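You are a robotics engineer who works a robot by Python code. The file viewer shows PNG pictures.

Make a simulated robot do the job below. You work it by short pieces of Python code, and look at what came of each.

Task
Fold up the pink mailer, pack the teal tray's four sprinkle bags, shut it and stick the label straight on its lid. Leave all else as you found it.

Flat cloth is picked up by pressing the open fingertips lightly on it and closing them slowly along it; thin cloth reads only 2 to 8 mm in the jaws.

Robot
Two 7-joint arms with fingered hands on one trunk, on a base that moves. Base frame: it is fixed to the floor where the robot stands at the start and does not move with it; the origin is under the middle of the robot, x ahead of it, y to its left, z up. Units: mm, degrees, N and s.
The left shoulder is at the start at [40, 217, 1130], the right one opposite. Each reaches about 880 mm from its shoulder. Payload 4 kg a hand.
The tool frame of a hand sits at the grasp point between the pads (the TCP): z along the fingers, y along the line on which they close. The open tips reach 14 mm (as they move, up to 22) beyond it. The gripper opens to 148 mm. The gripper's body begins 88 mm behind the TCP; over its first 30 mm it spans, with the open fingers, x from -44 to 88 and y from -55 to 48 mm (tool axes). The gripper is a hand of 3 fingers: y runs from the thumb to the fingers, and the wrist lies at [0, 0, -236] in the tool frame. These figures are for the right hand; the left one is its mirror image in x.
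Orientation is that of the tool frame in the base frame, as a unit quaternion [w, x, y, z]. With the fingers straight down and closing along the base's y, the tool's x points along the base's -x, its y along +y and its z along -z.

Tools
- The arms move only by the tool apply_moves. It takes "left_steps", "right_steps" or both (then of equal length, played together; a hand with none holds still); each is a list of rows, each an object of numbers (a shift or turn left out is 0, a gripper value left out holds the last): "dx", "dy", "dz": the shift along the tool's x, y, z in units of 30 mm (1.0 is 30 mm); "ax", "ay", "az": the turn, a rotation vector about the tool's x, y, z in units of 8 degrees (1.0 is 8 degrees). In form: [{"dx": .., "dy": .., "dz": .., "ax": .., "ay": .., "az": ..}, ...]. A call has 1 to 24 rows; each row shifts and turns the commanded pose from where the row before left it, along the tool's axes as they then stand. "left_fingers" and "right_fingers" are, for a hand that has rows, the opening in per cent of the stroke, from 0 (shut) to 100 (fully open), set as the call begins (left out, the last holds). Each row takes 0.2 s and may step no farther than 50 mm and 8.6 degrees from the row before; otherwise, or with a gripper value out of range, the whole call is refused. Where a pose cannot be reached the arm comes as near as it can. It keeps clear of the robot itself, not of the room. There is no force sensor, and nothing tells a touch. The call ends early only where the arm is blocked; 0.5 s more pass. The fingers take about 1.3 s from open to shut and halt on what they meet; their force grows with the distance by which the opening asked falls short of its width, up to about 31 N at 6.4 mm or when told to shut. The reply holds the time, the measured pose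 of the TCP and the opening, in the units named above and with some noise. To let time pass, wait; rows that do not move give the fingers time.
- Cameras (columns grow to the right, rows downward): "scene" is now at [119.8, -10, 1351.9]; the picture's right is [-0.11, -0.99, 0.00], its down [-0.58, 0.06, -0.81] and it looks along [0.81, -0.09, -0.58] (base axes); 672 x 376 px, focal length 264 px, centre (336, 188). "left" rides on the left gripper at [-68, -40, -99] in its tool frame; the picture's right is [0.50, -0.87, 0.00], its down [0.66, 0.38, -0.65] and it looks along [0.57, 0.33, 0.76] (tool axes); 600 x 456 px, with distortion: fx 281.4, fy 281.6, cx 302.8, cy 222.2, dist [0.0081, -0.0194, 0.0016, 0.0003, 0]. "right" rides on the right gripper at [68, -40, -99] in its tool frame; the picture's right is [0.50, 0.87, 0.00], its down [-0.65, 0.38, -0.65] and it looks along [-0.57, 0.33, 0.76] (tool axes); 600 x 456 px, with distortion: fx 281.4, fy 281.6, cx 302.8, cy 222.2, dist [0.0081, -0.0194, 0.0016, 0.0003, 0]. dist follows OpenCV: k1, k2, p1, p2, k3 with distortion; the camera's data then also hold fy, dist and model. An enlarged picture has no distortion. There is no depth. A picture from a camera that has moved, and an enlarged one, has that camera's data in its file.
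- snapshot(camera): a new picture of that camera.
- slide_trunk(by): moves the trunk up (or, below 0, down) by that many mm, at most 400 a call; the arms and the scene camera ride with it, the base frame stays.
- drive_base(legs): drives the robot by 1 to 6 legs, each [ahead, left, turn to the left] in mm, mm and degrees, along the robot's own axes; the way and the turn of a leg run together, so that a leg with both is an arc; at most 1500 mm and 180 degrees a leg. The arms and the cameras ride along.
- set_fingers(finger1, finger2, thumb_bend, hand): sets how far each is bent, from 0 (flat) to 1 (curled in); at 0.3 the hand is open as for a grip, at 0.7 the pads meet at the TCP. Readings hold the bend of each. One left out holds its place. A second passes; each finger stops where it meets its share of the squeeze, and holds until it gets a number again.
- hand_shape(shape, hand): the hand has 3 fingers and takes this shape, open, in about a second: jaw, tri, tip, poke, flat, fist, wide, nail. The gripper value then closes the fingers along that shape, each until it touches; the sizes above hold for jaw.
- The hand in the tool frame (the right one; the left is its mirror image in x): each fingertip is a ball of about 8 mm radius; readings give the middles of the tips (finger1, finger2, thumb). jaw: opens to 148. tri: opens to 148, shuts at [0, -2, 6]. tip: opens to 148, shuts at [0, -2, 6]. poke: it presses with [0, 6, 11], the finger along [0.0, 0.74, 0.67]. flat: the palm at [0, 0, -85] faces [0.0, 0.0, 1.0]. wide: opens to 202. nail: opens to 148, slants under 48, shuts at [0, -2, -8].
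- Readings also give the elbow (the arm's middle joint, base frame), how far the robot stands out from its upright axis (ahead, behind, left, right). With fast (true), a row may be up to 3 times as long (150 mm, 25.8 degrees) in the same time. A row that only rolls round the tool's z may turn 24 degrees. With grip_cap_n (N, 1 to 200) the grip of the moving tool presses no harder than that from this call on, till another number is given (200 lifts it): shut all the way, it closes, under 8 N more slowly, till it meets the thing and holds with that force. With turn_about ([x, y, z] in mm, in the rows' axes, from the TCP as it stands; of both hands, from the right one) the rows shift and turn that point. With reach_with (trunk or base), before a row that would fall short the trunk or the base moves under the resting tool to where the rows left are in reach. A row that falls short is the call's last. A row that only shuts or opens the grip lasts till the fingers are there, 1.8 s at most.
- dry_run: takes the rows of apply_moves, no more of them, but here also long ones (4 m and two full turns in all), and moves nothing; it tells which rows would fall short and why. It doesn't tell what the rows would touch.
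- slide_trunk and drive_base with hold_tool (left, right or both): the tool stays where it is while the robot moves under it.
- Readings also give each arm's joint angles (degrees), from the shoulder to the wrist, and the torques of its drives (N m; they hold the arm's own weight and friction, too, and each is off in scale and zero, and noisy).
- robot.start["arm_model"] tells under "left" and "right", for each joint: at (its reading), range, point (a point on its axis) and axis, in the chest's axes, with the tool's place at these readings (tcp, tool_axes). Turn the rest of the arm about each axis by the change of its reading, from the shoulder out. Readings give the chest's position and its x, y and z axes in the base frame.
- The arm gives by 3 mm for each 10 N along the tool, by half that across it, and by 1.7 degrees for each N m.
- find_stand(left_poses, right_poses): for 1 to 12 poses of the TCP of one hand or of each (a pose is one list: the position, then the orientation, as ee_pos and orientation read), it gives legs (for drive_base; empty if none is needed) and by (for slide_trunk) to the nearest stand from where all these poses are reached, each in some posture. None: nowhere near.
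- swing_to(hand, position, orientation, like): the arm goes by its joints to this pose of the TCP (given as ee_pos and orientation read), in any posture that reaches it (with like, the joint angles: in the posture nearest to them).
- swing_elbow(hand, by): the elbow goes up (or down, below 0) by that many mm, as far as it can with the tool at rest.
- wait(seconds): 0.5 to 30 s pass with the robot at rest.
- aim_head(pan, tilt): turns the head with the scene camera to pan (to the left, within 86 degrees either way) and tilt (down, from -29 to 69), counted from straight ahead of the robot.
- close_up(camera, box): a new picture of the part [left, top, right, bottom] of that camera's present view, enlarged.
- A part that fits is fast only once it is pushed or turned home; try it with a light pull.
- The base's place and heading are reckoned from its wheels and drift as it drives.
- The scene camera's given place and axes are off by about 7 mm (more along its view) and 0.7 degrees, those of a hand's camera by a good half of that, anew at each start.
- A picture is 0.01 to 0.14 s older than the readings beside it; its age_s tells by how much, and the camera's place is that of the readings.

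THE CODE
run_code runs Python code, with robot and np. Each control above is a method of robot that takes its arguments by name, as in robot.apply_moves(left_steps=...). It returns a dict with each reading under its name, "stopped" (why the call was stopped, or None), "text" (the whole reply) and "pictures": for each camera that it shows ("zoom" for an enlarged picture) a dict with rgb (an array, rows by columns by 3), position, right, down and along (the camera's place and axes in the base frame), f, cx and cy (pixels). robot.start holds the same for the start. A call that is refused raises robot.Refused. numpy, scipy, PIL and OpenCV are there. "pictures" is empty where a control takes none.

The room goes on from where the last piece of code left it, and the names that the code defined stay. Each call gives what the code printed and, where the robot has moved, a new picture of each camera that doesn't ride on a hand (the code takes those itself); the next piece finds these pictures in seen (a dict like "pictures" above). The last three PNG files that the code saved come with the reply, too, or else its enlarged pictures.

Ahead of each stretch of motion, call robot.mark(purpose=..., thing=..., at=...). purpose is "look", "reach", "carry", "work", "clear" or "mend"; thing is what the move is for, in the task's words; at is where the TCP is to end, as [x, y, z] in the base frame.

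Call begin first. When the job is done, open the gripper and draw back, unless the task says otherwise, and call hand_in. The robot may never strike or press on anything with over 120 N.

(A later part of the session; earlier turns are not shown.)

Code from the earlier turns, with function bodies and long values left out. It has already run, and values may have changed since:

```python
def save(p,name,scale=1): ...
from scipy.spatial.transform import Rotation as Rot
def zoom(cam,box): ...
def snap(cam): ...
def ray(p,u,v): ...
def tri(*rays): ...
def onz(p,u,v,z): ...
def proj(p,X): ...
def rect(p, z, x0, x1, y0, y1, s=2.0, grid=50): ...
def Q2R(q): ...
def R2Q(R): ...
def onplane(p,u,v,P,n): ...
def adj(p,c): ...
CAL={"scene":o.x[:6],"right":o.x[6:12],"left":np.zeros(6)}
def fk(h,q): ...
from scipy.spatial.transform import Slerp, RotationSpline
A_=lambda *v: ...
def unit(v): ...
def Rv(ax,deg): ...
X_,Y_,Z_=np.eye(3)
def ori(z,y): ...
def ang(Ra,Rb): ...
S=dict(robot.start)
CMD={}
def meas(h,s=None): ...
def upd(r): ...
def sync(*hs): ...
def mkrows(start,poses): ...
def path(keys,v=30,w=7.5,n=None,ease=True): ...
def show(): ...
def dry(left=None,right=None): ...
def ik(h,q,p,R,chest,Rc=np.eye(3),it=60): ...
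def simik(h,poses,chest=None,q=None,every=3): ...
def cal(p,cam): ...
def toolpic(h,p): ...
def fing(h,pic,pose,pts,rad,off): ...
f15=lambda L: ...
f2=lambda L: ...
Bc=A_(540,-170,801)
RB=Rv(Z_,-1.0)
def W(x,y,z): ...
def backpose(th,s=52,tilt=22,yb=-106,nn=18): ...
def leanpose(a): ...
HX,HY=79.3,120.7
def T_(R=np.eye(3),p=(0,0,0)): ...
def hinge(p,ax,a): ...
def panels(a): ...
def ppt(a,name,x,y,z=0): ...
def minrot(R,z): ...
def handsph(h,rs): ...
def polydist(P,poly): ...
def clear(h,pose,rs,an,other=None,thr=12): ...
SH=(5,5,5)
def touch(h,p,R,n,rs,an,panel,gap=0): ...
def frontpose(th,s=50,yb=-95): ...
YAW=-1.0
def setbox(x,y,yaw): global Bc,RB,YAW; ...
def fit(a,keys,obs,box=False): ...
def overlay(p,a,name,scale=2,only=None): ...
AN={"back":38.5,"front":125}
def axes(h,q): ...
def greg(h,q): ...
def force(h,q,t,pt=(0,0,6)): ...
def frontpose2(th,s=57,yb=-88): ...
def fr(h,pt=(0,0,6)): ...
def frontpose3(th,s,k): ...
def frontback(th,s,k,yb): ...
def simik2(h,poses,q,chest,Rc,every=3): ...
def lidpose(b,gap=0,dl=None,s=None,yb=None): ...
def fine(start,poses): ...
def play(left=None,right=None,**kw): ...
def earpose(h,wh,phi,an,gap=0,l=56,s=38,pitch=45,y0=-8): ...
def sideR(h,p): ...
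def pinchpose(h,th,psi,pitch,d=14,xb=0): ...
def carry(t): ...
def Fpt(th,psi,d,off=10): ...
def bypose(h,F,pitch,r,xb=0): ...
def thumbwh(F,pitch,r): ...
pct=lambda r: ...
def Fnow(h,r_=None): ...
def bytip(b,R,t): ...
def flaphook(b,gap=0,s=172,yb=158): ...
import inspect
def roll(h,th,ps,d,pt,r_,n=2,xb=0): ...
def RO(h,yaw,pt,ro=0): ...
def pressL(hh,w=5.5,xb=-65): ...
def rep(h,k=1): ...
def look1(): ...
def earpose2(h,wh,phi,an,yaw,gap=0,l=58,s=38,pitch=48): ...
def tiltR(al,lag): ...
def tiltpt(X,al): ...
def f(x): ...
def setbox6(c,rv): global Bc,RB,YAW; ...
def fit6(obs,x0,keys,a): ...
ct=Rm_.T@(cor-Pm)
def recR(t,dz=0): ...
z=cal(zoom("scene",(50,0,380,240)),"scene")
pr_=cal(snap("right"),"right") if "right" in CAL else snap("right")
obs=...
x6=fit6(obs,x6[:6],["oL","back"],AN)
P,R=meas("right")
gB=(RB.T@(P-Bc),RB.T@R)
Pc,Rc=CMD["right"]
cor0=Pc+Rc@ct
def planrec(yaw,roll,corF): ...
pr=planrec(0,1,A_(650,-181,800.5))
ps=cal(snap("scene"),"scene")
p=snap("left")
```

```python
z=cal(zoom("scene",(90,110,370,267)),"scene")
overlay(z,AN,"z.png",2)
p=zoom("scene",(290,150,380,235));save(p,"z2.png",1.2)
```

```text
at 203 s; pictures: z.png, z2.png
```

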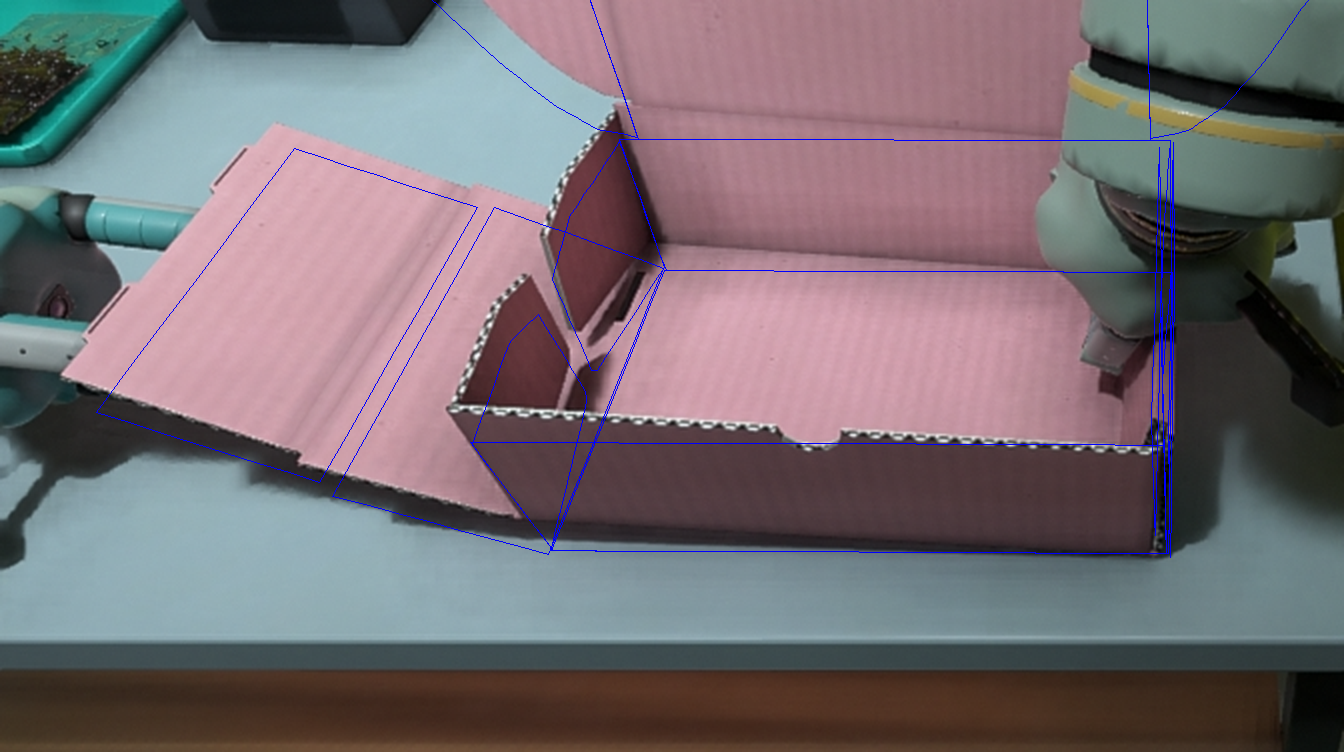

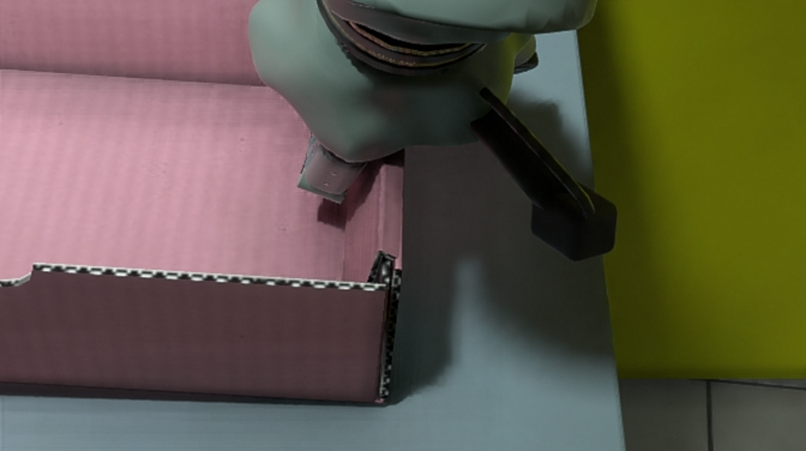

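```python
obs=[(z,2,"front",-HX-73.5,120,449,408),(z,2,"front",-HX-73.5,-120,1158,449),(z,2,"base",-HX,-HY,1152,553),(z,2,"base",-HX,HY,522,517),(z,2,"back",HX+73,120,617,106),(z,2,"base",HX,HY,657,244),
 (z,2,"iL",-73.5,274.5,62,376),(z,2,"iL",73.5,274.5,275,124),(ps,2,"lid",HX+73+154,111.5,405,99),(ps,2,"lid",HX+73+154,-111.5,672,122)]
x6=fit6(obs,[570,-58,808,4,0,0],["oL","back","front"],AN)
for h in ("left","right"):
    P,R=meas(h);print(h,[ (RB.T@(P+R@np.array(t)-Bc)).round(0) for t in S[h+"_fingertips"]]);print(clear(h,(P,R),SH if h=="left" else (8,8,21),AN,thr=10))
for c in [(-80,-123),(80,-123),(-80,121),(80,121)]: print(c,W(*c,-2))
edge=(W(-80,-123,-2)+W(80,-123,-2))/2;print(edge,YAW)
```

```text
[571.2 -53.4 809.    3.7   1.   -1.   23.5  84.1  84. ] [-1. -1.  1.  0.  0.  0.  1.  1. -0. -1. -6. -1.  0.  1.  3. -1.  1.  3. -1. -0.]
left [array([-20., 218.,  27.]), array([ -9., 218.,  27.]), array([-13., 219.,  18.])]
iL:-5(f1K) table:7(thK)
right [array([  51., -100.,   22.]), array([  58., -101.,   27.]), array([  61., -128.,   23.])]
base:4(f1T) back:9(f2T) feR:2(f1p) beR:-2(thT) oR:-4(thT) iR:-3(f1p) table:7(f1T)
(-80, -123) [ 488.9 -174.6  800.6]
(80, -123) [ 648.8 -177.4  797.6]
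(-80, 121) [493.4  68.9 816.3]
(80, 121) [653.3  66.1 813.3]
[ 568.8 -176.   799.1] -0.9932914595921044
at 203 s; pictures: none, as the robot has not moved
```

```python
setbox(570.9,-53,-1)
def rotpose(po,piv,R): return piv+R@(po[0]-piv),R@po[1]
R5=rotpose(CMD["right"],edge,Rv(RB@X_,-4.8)@Rv(RB@Y_,-0.7));R5=(R5[0]+A_(0,0,-2),R5[1])
def wingpose(th,pt,rad=118,rs=SH,ps_=0,gap=0,xb=0):
    a=dict(AN);a.update(oL=th,iL=ps_);T=panels(a)["iL"][0];R=RO("left",0,pt)
    K=ppt(a,"iL",xb,121.5+rad,-14)
    return touch("left",K-R@A_(0,rs[0]/2,6),R,T[:3,2],rs,a,"iL",gap),a
L=[wingpose(th,pt,rad) for th,pt,rad in ((38,14,110),(48,17,114),(58,21,117),(68,25,119),(78,29,120),(88,33,120))]
for po,a in L: print(a["oL"],RB.T@(po[0]-Bc),clear("left",po,SH,a,thr=14))
print(RB.T@(CMD["left"][0]-Bc))
pl=[CMD["left"]]+[l[0] for l in L];pr=[R5]*len(pl)
dry(pl,pr)
robot.mark(purpose="work",thing="pink mailer's left side wall",at=list(pl[-1][0]))
r=play(left=pl,right=pr)
print(fr("left"),fr("right"))
AN.update(oL=88,feL=90,beL=90)
z=cal(zoom("scene",(90,80,370,237)),"scene");overlay(z,AN,"z.png",2)
p=snap("left"); save(p,"l.png",1.2)
```

```text
38 [ -0.  222.8  56.3] iL:-0(f1d)
48 [  0.  213.7  75.6] iL:-0(f2T)
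58 [  0.  200.8  92.3] iL:0(f1T)
68 [ -0.  184.4 105.8] iL:-0(f1T)
78 [ -0.  165.3 115.5] iL:-0(f1T)
88 [ -0.  144.8 120.7] iL:-0(f1T)
[-10.6 218.5  47. ]
every row is in reach
left fingertips at the last pose, as now bent (base frame): [[564.0, 86.0, 924.0], [575.0, 86.0, 923.0], [570.0, 91.0, 916.0]]
right fingertips at the last pose, as now bent (base frame): [[621.0, -156.0, 817.0], [629.0, -157.0, 823.0], [631.0, -183.0, 820.0]]
left at [571.   90.1 922.8] err [-2.4 -1.6  1.1] rot err 0.5 open 0.0 q [ 67.  66. -47.  91. -81. 105.  85.]
right at [ 623.7 -162.8  822.2] err [-3.8  1.2  2. ] rot err 0.9 open 26.5 q [ 109.    9. -109.  114. -140.   88.  160.]
[ 0.1 -1.7 -0.7] [-1.2  0.8 -4.1]
at 206 s; pictures: scene, z.png, l.png
```

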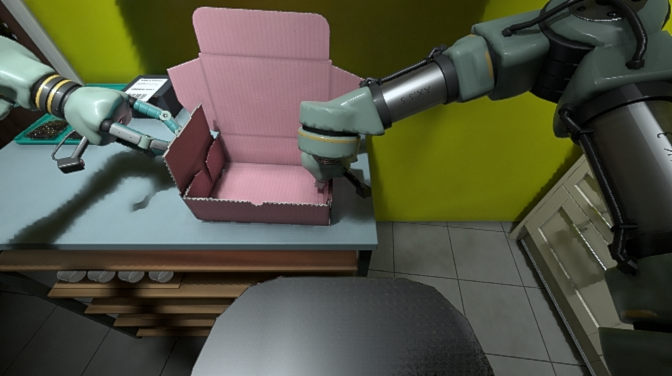

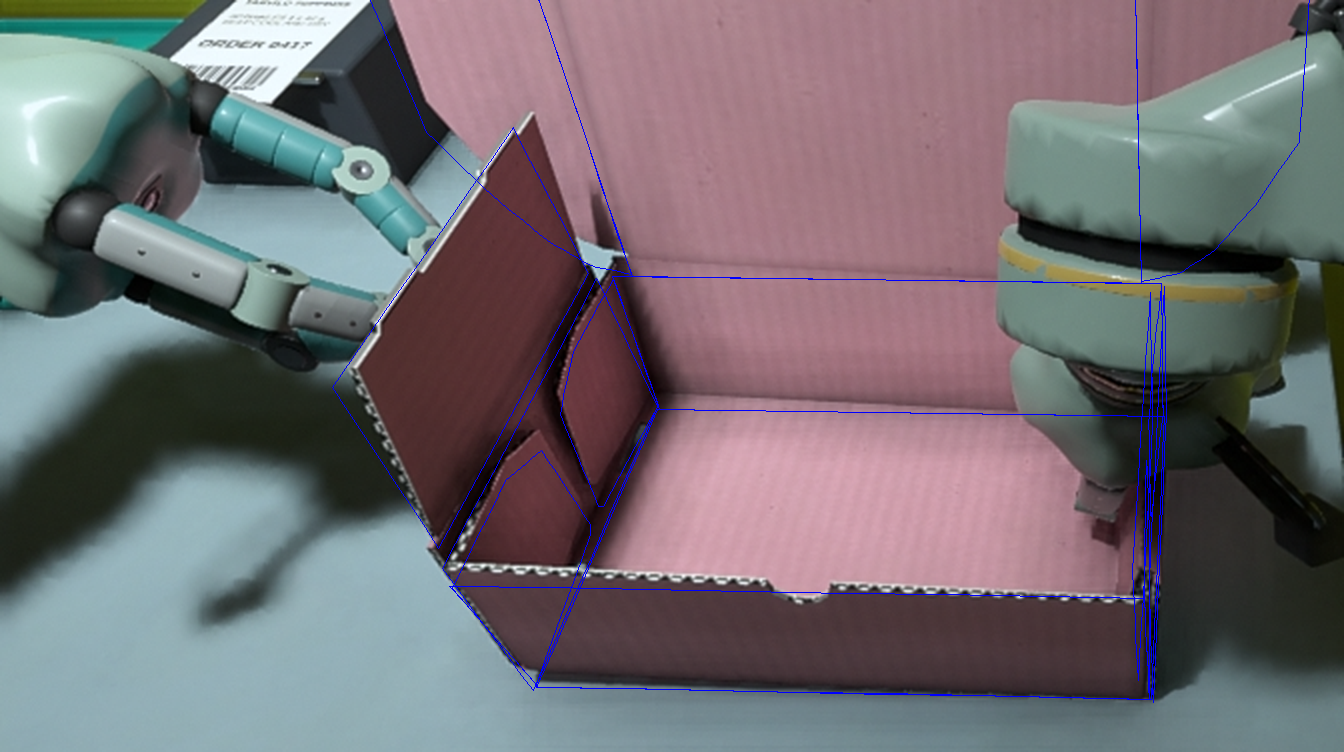

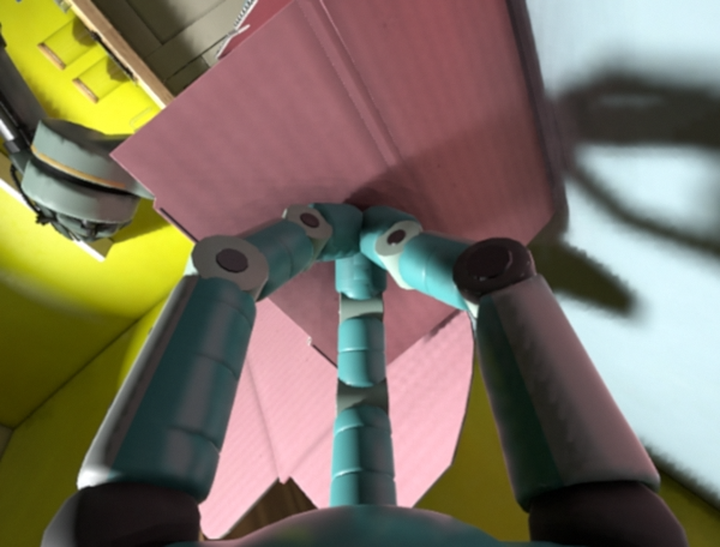

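```python
R6=rotpose(CMD["right"],edge,Rv(RB@X_,-2.5))
L=[]
for ps_,d,pt,r_ in ((6,42,36,20),(20,45,40,40),(38,47,44,50),(56,47,48,50),(74,46,53,50)):
    po=bypose("left",Fpt(90,ps_,d,11.5)+A_(0,3),pt,r_,xb=2);a=dict(AN);a.update(oL=90,iL=ps_)
    print(ps_,RB.T@(po[0]-Bc),thumbwh(Fpt(90,ps_,d,11.5),pt,r_),clear("left",po,(r_,)*3,a,thr=14,other=("right",R6,(8,8,21))));L.append(po)
dry(L,[R6]*5)
robot.mark(purpose="work",thing="pink mailer's left inner wall",at=list(L[-1][0]))
r=play(left=L[:3],right=[R6]*3,lf=pct(50))
print(fr("left",(0,25,6)),fr("right"),Fnow("left"))
AN.update(oL=90,iL=38)
z=cal(zoom("scene",(90,80,370,237)),"scene");overlay(z,AN,"z.png",2)
p=snap("left"); save(p,"l.png",1.2)
```

```text
6 [  2.  140.  121.9] [-25.4  99.2] iL:-1(f1T)
20 [  2.  134.3 118.2] [-33.9  80.7] iL:-0(f1T)
38 [  2.  122.4 113.5] [-31.3  70.3] iL:0(f2T)
56 [  2.  109.7 106.3] [-21.4  65.4] beL:13(thT) oL:9(thT) iL:1(f2T)
74 [  2.  101.4  95.8] [-16.2  57.9] feL:10(thT) beL:8(thT) oL:4(thT) iL:1(f1T)
every row is in reach
left fingertips at the last pose, as now bent (base frame): [[566.0, 43.0, 896.0], [577.0, 43.0, 895.0], [572.0, 50.0, 890.0]]
right fingertips at the last pose, as now bent (base frame): [[622.0, -156.0, 818.0], [630.0, -156.0, 822.0], [632.0, -183.0, 820.0]]
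left at [572.1  69.6 917. ] err [-2.9  0.3  2.5] rot err 0.4 open 88.7 q [ 73.  63. -51.  97. -91. 107.  93.]
right at [ 626.3 -162.2  821.1] err [-1.3  0.9  1.5] rot err 0.5 open 26.3 q [ 110.    8. -110.  112. -139.   90.  158.]
[-0.2 -0.8 -1.4] [-0.7  2.  -4.1] [array([ 21.3, 134. ,  -1.4]), array([-31.5,  75.9,  -0.9])]
at 207 s; pictures: scene, z.png, l.png
```

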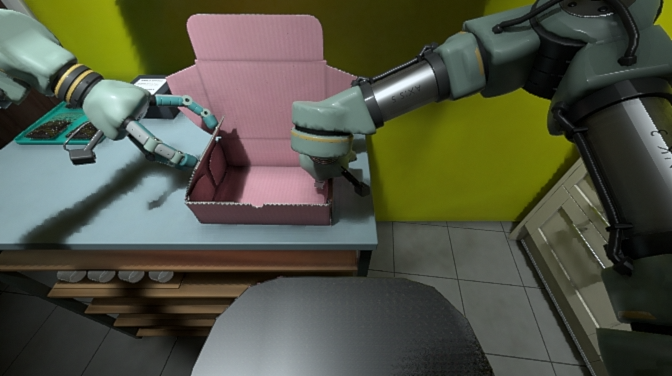

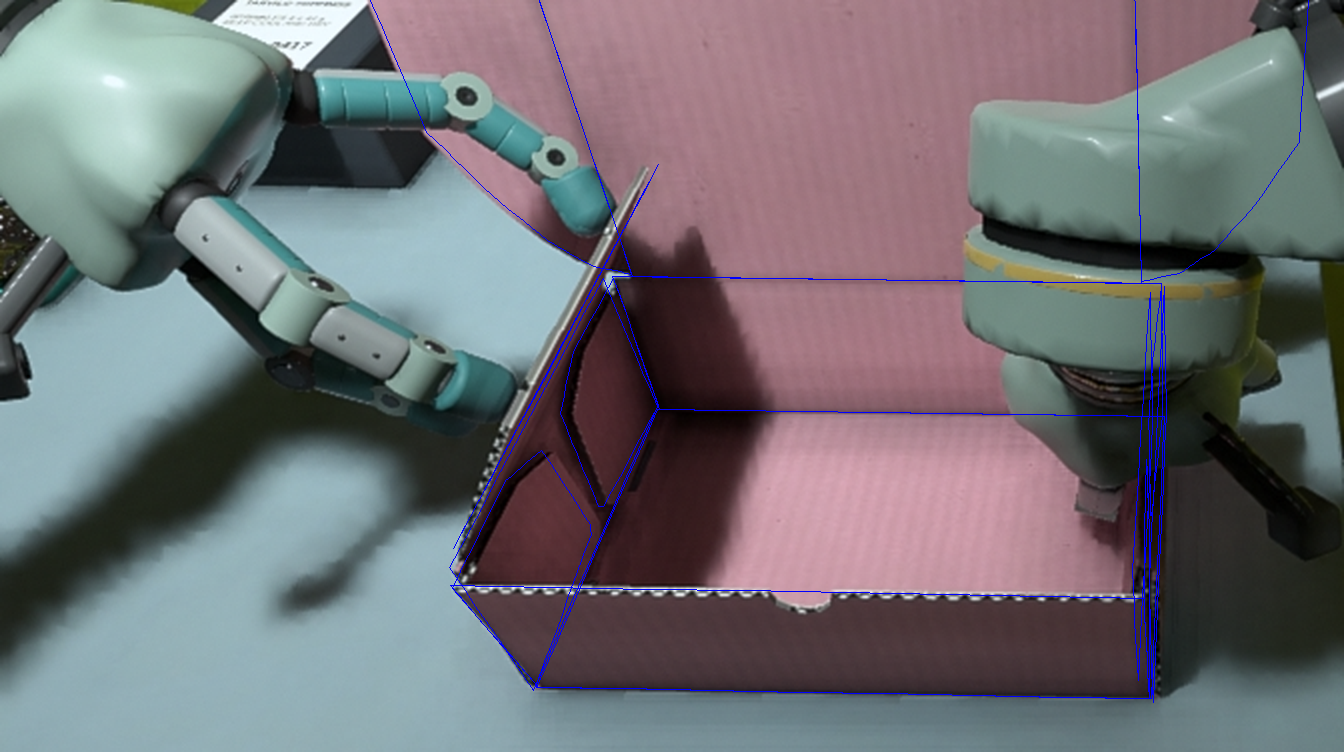

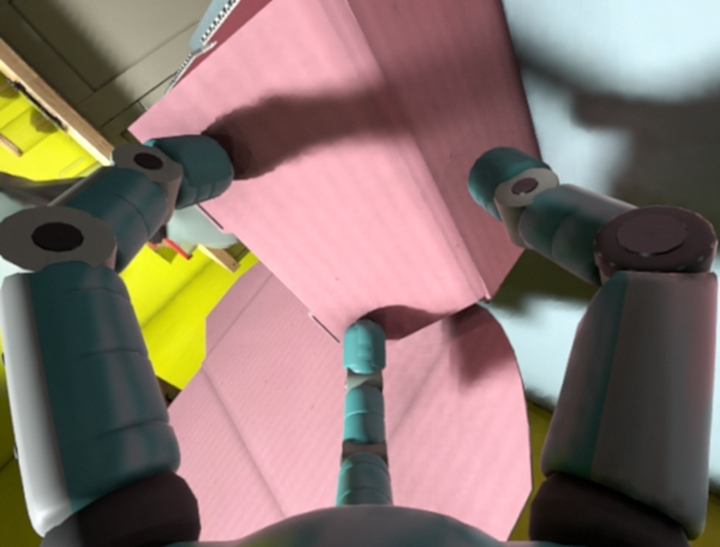

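```python
pl=[bypose("left",Fpt(90,ps_,d,10.5),pt,50,xb=2) for ps_,d,pt in ((56,46,48),(76,45,53),(92,46,58))]
r=play(left=pl,quiet=True);f=fr("left",(0,25,6));print(f,Fnow("left"),meas("left")[0]-CMD["left"][0])
if np.linalg.norm(f)<9:
    f,e=roll("left",90,117,46,67,45,xb=2)
AN.update(iL=117)
z=cal(zoom("scene",(90,80,370,237)),"scene");overlay(z,AN,"z.png",2)
p=snap("left"); save(p,"l.png",1.2)
```

```text
[ 1.  -1.1 -3.9] [array([48.8, 90. ,  0.6]), array([-14.2,  50.3,  -0.2])] [-2.3  0.3  2.5]
117 F [ 0.7 -7.8 -4. ] err [-1.1  3.7  3.3] [array([33.9, 69.8,  1.5]), array([-9.2, 46.9,  0.6])] None
at 209 s; pictures: scene, z.png, l.png
```

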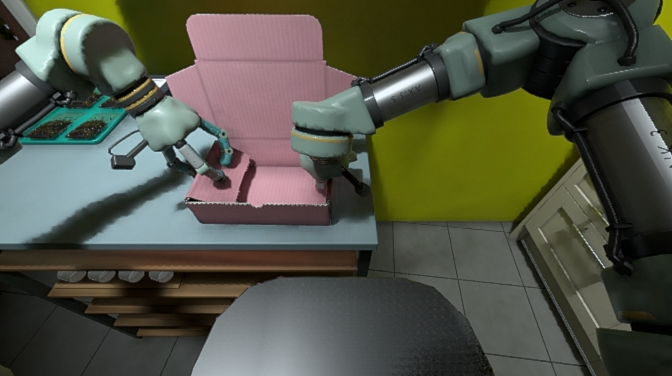

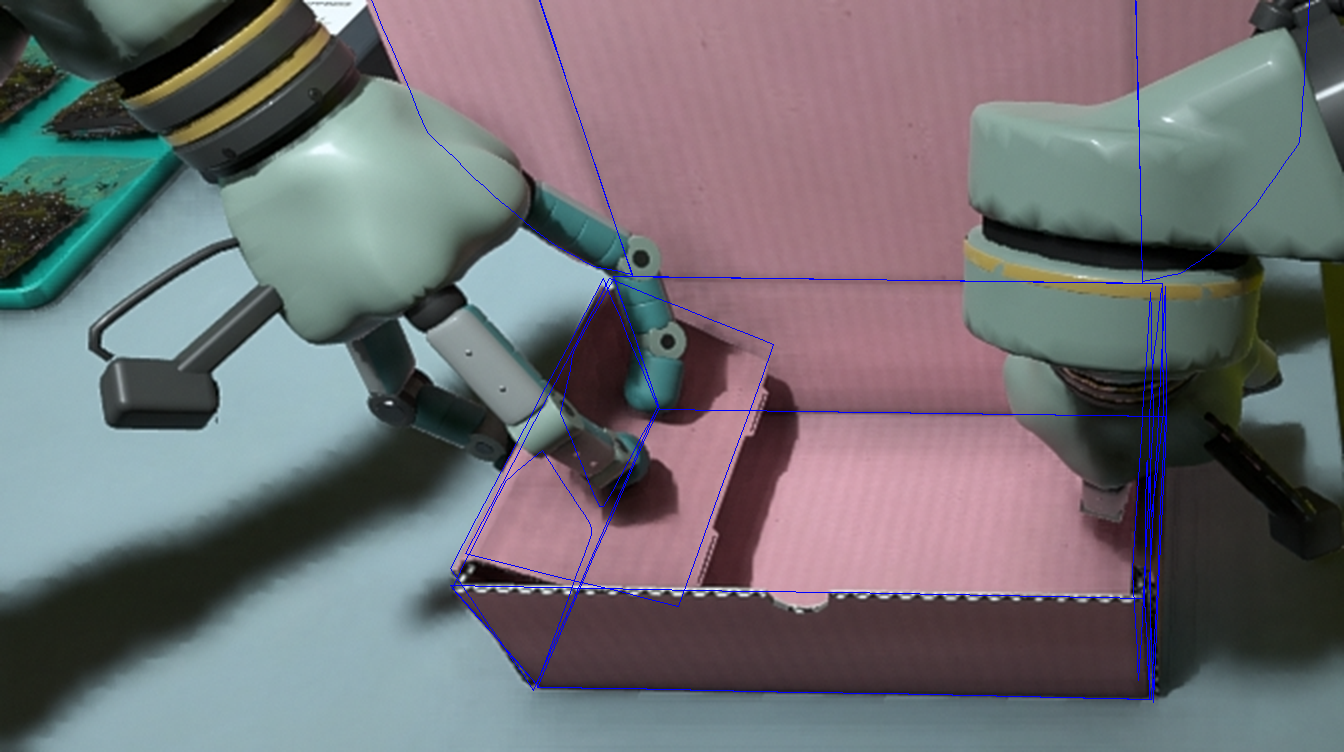

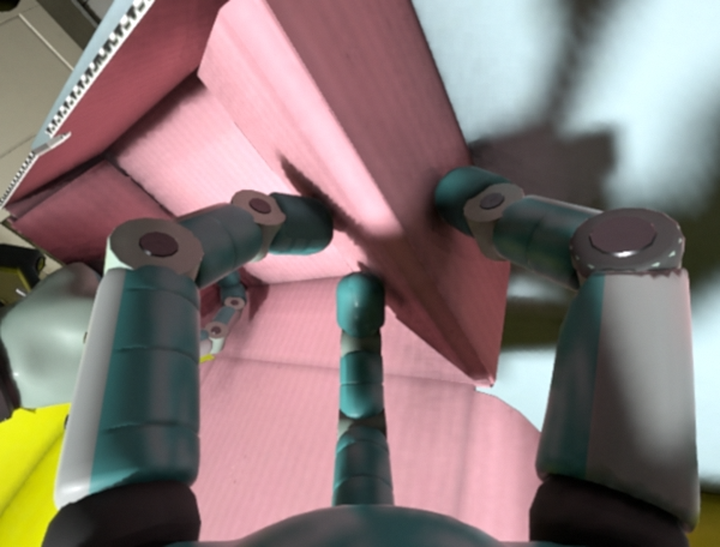

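```python
print(S["left_opening"],S["left_fingertips"])
def wallpose(h,w,hh,pt,xb=0):
    sg=1 if h=="left" else -1
    return W(xb,sg*(121.5-w),hh),sideR(h,pt)
print(121.5-(RB.T@(CMD["left"][0]-Bc))[1],(RB.T@(CMD["left"][0]-Bc))[2])
r=play(left=path([CMD["left"],wallpose("left",15,45,79,2)],n=2,ease=False),lf=pct(35),grip_cap_n=10,quiet=True)
f=fr("left");print(f,Fnow("left"),S["left_opening"],meas("left")[0]-CMD["left"][0])
if np.linalg.norm(f)<12:
    r=play(left=path([CMD["left"],wallpose("left",8.5,40,88,2)],n=2,ease=False),lf=pct(24),quiet=True)
    f=fr("left");print(f,Fnow("left"),S["left_opening"],meas("left")[0]-CMD["left"][0])
AN.update(iL=170)
z=cal(zoom("scene",(150,120,350,232)),"scene");save(z,"z.png",2)
p=snap("left"); save(p,"l.png",1.2)
```

```text
54.7 [[-16.6, 11.8, 0.1], [17.7, 11.8, 0.7], [-0.1, -36.8, 5.2]]
26.586300122569398 62.3930723718662
[-0.4  2.2 -2.3] [array([35. , 44.4,  0.4]), array([-17.8,  33.9,  -0.3])] 53.3 [-2.5  0.1  1.7]
[-0.5  1.3 -0.9] [array([16.5, 39.3, -0.7]), array([-15.3,  36.2,  -1.3])] 35.0 [-2.9  3.2  1. ]
at 211 s; pictures: scene, z.png, l.png
```

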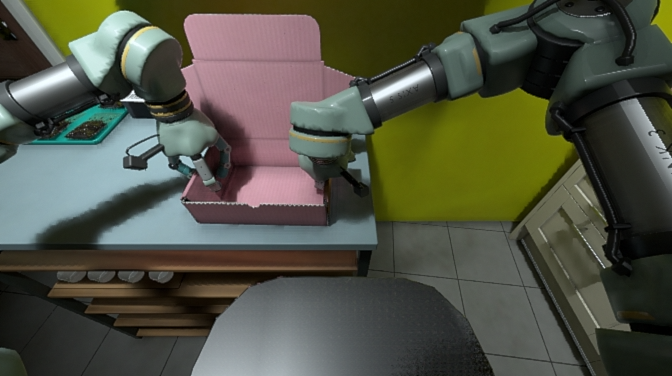

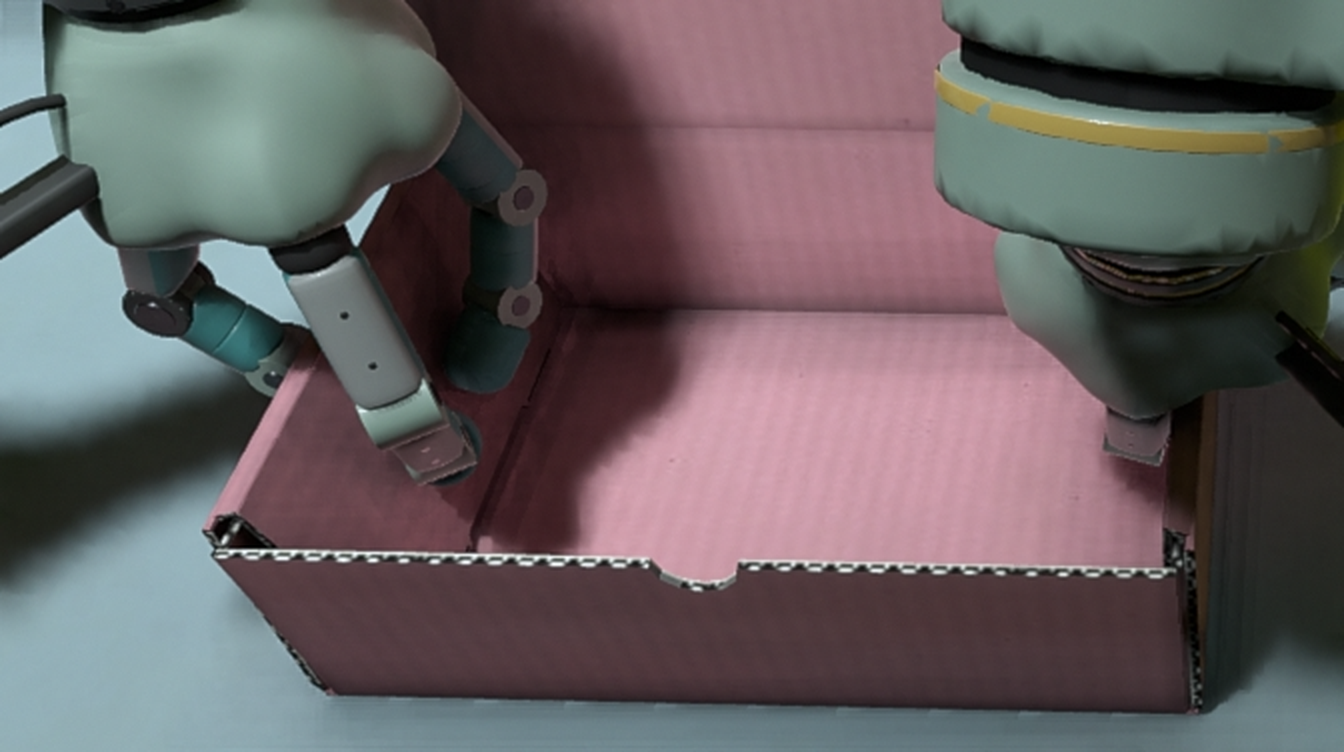

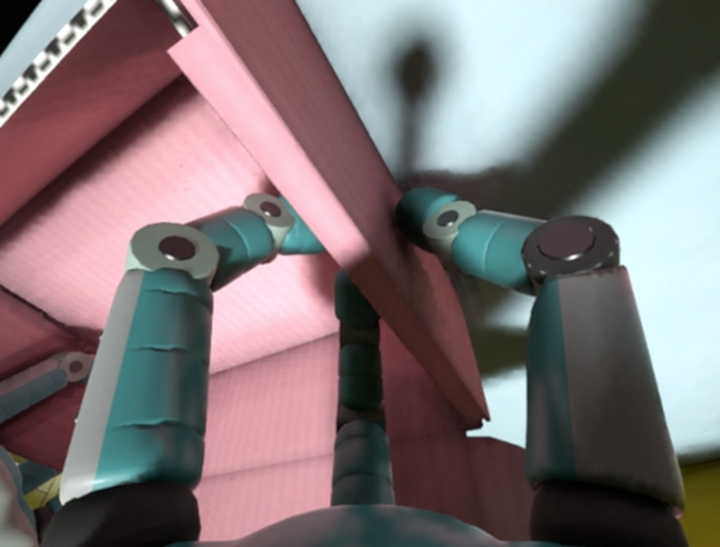

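```python
po=wallpose("left",7,40,90,2)
r=play(left=[po,po,po],lf=0,quiet=True)
print(fr("left"),Fnow("left"),S["left_opening"],meas("left")[0]-CMD["left"][0])
def bright(p,g=.6):
    p=dict(p);p["rgb"]=np.clip((p["rgb"]/255.)**g*255,0,255).astype(np.uint8);return p
z=cal(zoom("scene",(175,150,255,215)),"scene");save(bright(z),"z.png",1.5)
p=zoom("left",(0,200,140,360));save(bright(p),"l.png",1.3)
p=snap("right");save(bright(p),"r.png",1.2)
```

```text
[ 0.6 -2.8 -0.9] [array([11.6, 39.6, -0.8]), array([-13. ,  37.2,  -1.6])] 23.9 [-2.8  3.3  1.7]
at 212 s; pictures: scene, z.png, l.png, r.png
```

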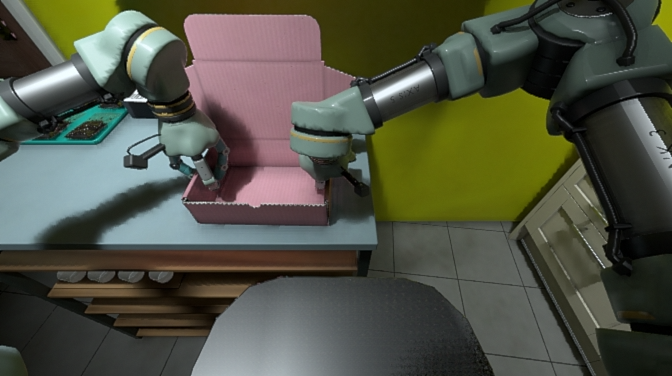

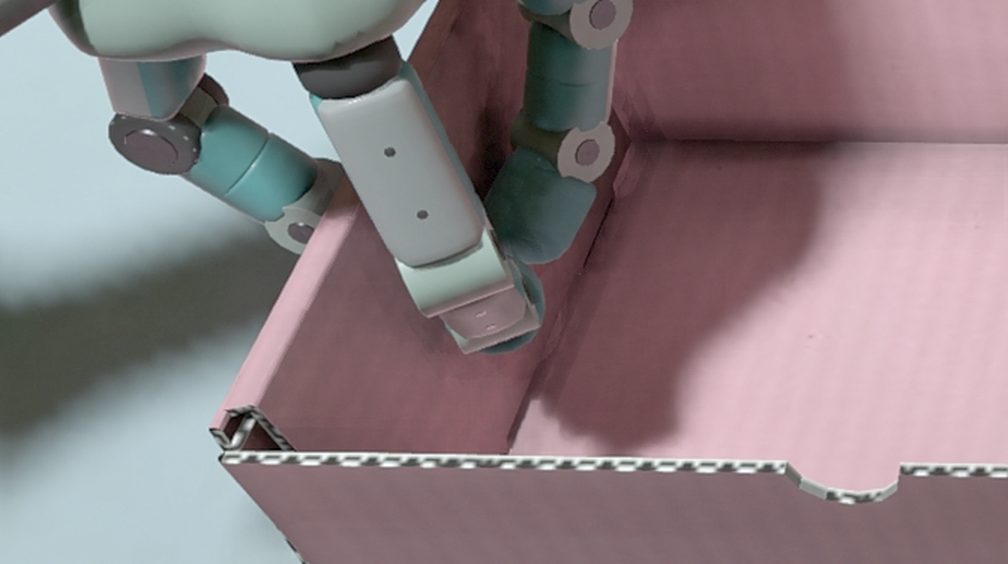

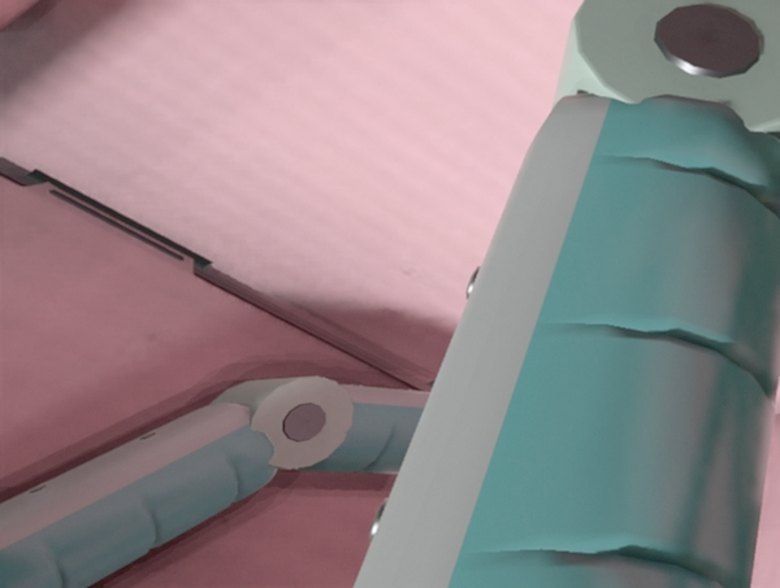

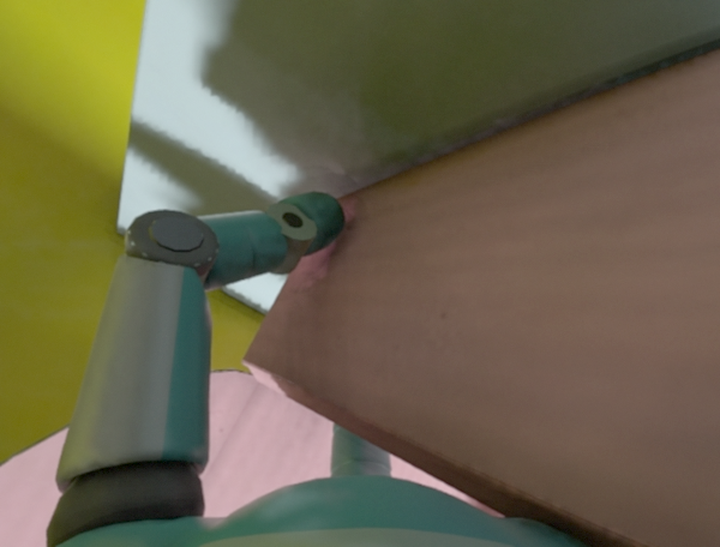

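```python
z=cal(zoom("scene",(150,120,350,232)),"scene")
setbox(570.9,-51,-1);AN.update(oL=90,iL=178,front=85,back=85)
overlay(z,AN,"z.png",2)
P,R=meas("right");print(RB.T@(P-Bc),(RB.T@R).round(2),S["right_fingertips"])
nm,C,rad=handsph("right",(8,8,21));Q=(C@R.T+P-Bc)@RB
for n_,q,r_ in zip(nm,Q,rad):
    if q[2]-r_<90 and (n_ in("palm","f1p","f1K","f2K","thK","thp","f1T","f2T","thT")): print(n_,q.round(0),r_)
p=snap("left");save(bright(p),"l.png",1.5)
```

```text
[  56.1 -111.5   20.4] [[-0.8 -0.2  0.6]
 [-0.3  1.   0. ]
 [-0.5 -0.1 -0.8]] [[2.7, 4.8, 0.3], [-6.8, 1.7, 0.5], [-0.3, -17.3, 2.0]]
f1p [ -19. -105.   71.] 10.5
f1p [ -15. -105.   63.] 10.5
f1p [ -11. -104.   55.] 10.5
f1p [  -7. -104.   47.] 10.5
f1p [  -3. -103.   38.] 10.5
f1K [   1. -103.   30.] 11.5
f1T [  52. -109.   10.] 10.0
f2K [ 59. -82.  69.] 11.5
f2T [  65. -105.   18.] 10.0
thp [  19. -149.   96.] 10.5
thp [  24. -151.   89.] 10.5
thp [  30. -154.   82.] 10.5
thp [  35. -156.   75.] 10.5
thp [  41. -158.   68.] 10.5
thK [  46. -161.   61.] 11.5
thT [  65. -132.   17.] 10.0
palm [ -24. -107.   91.] 19.0
palm [ -35. -108.  107.] 19.0
palm [ -8. -86. 102.] 19.0
palm [ -17. -135.   95.] 19.0
at 212 s; pictures: z.png, l.png
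```

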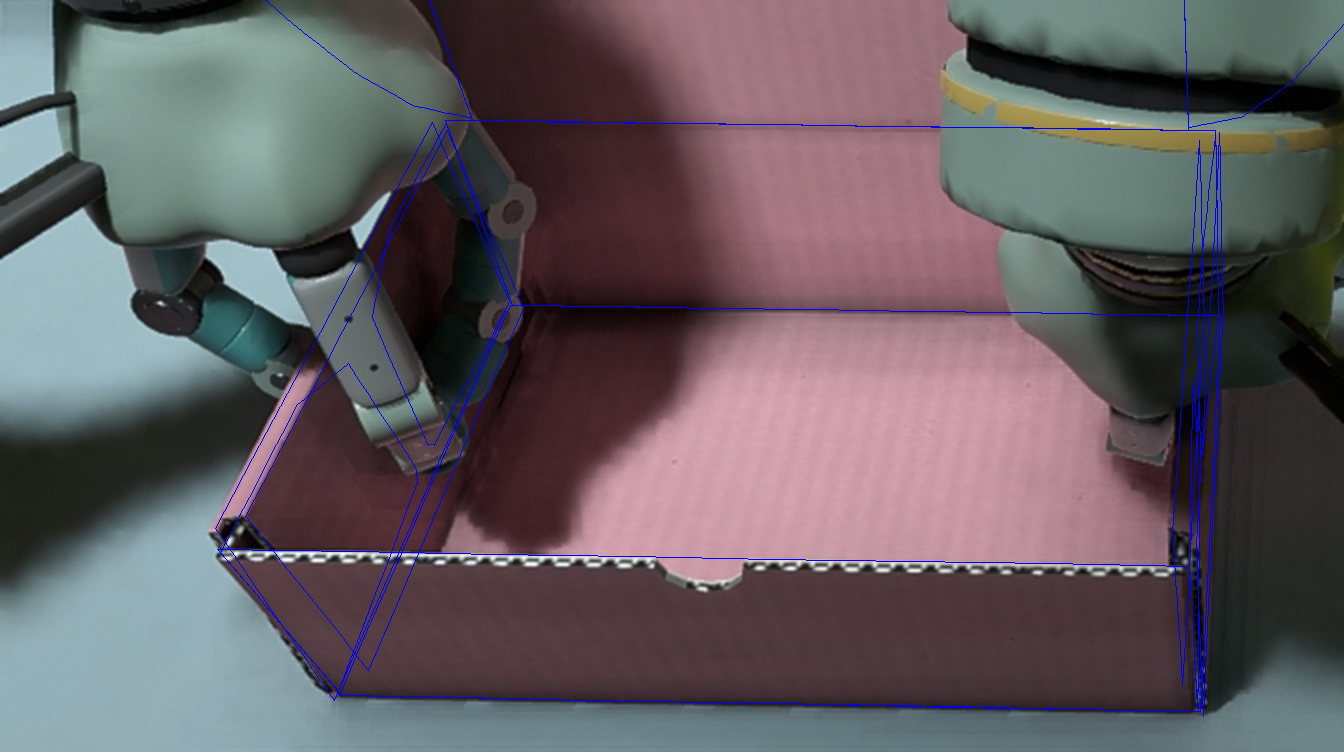

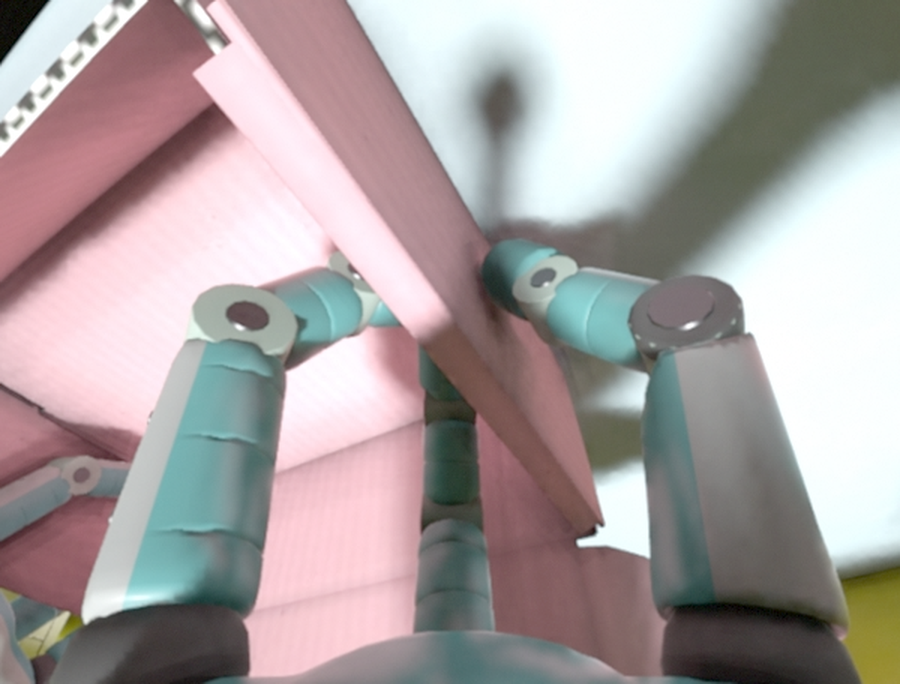

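```python
R6=CMD["right"]
robot.mark(purpose="mend",thing="pink mailer's right inner wall, press tabs home again",at=list(R6[0]+A_(0,0,-12)))
R7=(R6[0]+A_(0,-1,-4),R6[1]);R8=(R6[0]+A_(0,-1,-9),R6[1])
r=play(right=[R6,R7,R8],rf=0,grip_cap_n=8,quiet=True)
print(fr("right"),meas("right")[0]-CMD["right"][0],S["right_fingertips"],S["right_opening"])
p=zoom("left",(0,230,100,330));save(bright(p),"l.png",1.5)
z=cal(zoom("scene",(300,165,360,230)),"scene");save(bright(z),"z.png",1.5)
```

```text
[  0.2   3.2 -11.6] [-2.8  1.   5.7] [[5.2, 4.4, 0.7], [-6.5, 2.5, 0.4], [0.8, -18.8, 4.5]] 24.3
at 214 s; pictures: scene, l.png, z.png
```

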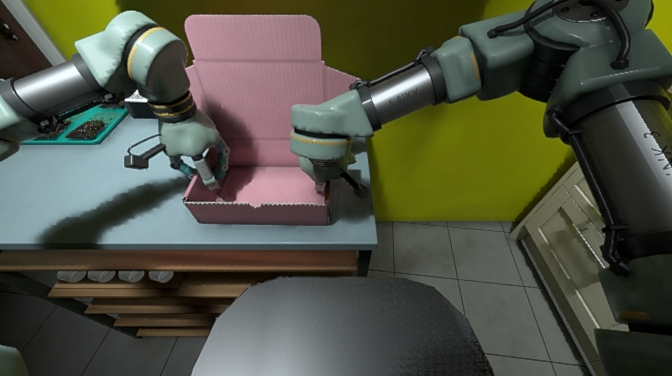

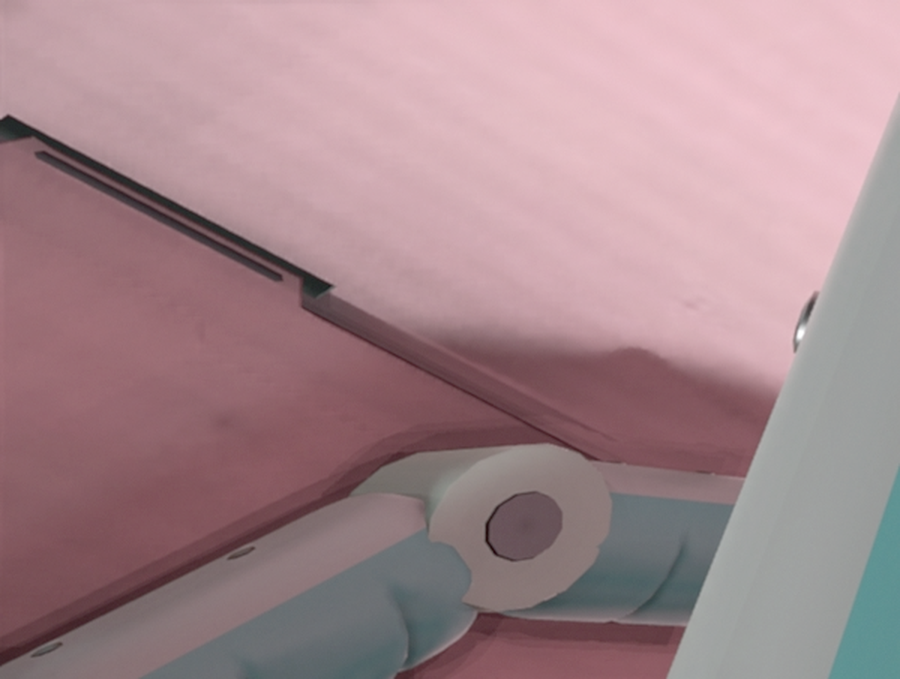

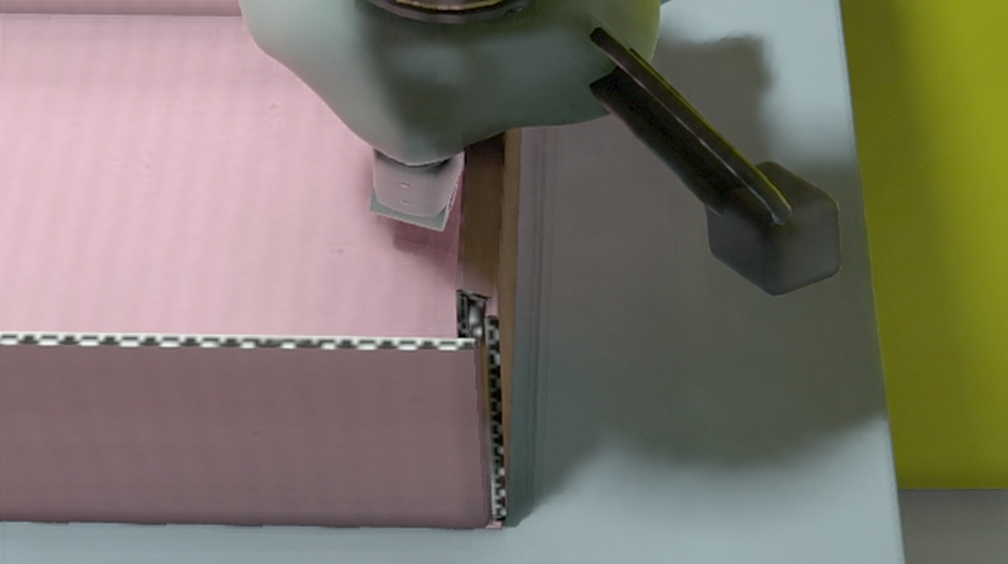

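```python
R9=(R8[0]+A_(0,0,-9),R8[1])
r=play(right=[R9],quiet=True)
print(fr("right"),meas("right")[0]-CMD["right"][0],S["right_fingertips"],S["right_opening"])
p=zoom("left",(0,230,100,330));save(bright(p),"l.png",1.5)
z=cal(zoom("scene",(300,165,360,230)),"scene");save(bright(z),"z.png",1.5)
```

```text
[  5.4   1.6 -25. ] [-4.7  2.2 10.5] [[1.6, 4.4, 0.1], [-9.0, 0.1, 2.6], [0.8, -18.8, 4.5]] 22.4
at 214 s; pictures: scene, l.png, z.png
```

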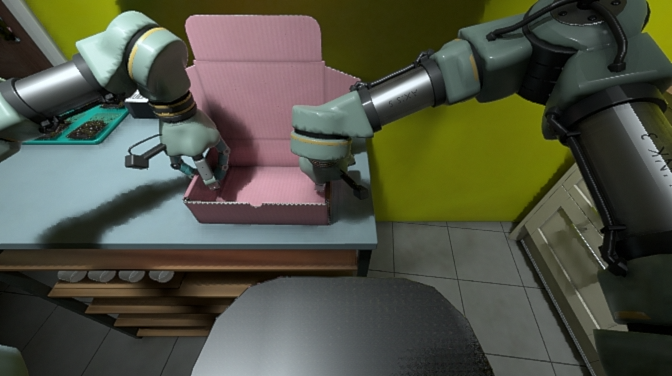

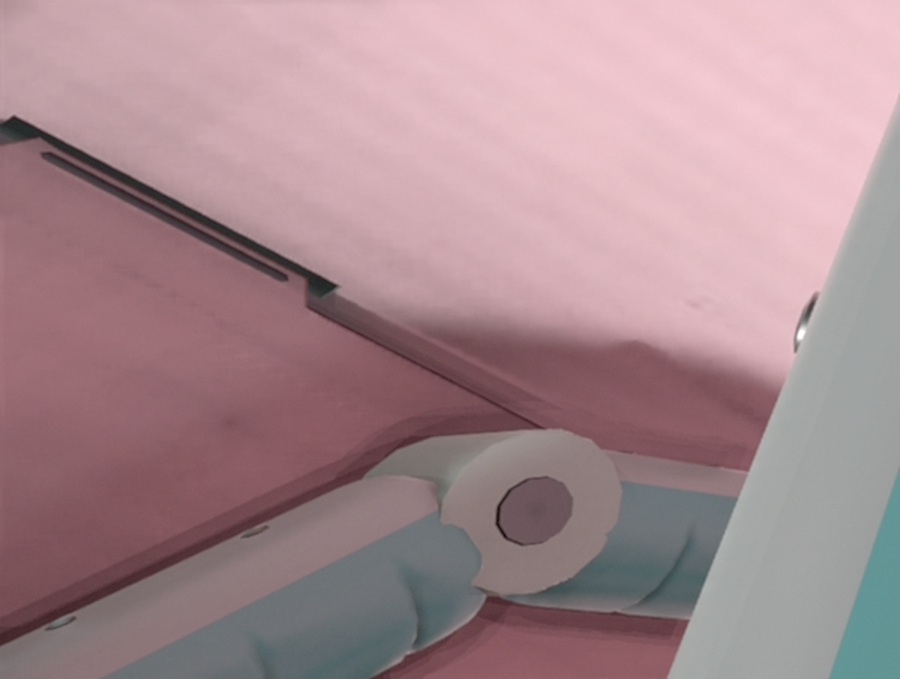

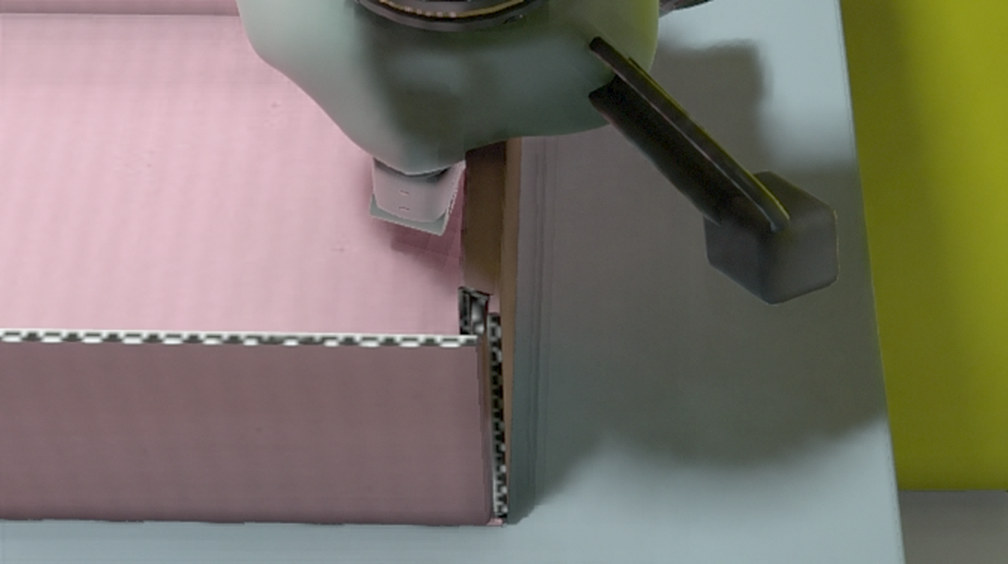

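```python
pz=cal(p,"left") if "left" in CAL else p
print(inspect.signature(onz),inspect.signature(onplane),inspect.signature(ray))
def uv(u,v,s=1.5): return u/s-.5,v/s-.5
S1=onz(pz,*uv(337,288),801);S0=onz(pz,*uv(15,117),801)
print(RB.T@(S1-Bc),RB.T@(S0-Bc),RB.T@(pz["position"]-Bc))
for gap in (0.5,1.5,2.5):
    for nm_,q in (("notch",(306,306)),("tabbot",(305,279)),("line",(285,277))):
        X=onplane(pz,*uv(*q),S1-gap*(RB@Y_),RB@Y_);print(gap,nm_,RB.T@(X-Bc))
```

```text
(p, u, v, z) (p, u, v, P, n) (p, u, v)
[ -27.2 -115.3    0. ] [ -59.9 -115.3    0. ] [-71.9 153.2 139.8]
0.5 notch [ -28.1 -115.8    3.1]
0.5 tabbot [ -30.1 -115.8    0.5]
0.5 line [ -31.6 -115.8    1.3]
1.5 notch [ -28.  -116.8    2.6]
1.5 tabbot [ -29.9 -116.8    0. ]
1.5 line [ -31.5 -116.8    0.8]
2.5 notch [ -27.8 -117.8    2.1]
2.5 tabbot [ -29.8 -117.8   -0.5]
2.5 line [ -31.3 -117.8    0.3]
at 214 s; pictures: none, as the robot has not moved
```

```python
Rb=(R6[0]+A_(0,-1,0),R6[1]);tipP=Rb[0]
def palmR(a,dz=0): 
    p,R=rotpose(Rb,tipP,Rv(RB@Y_,-a));return p+A_(0,0,dz),R
dry(right=[palmR(4),palmR(8),palmR(12)])
r=play(right=[palmR(3),palmR(7)],quiet=True)
print(fr("right",(35,0,-88)),meas("right")[0]-CMD["right"][0],ang(meas("right")[1],CMD["right"][1]),S["right_fingertips"],S["right_opening"])
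p=zoom("left",(0,230,100,330));save(bright(p),"l.png",1.5)
z=cal(zoom("scene",(300,165,360,230)),"scene");save(bright(z),"z.png",1.5)
```

```text
every row is in reach
right fingertips at the last pose, as now bent (base frame): [[623.0, -161.0, 818.0], [632.0, -161.0, 825.0], [632.0, -182.0, 821.0]]
[ 0.7  1.6 -3.4] [-1.2  0.6  0.7] 1.3889605144186095 [[4.6, 5.4, 1.6], [-7.4, 1.8, 1.6], [-0.3, -19.0, 5.1]] 19.8
at 215 s; pictures: scene, l.png, z.png
```

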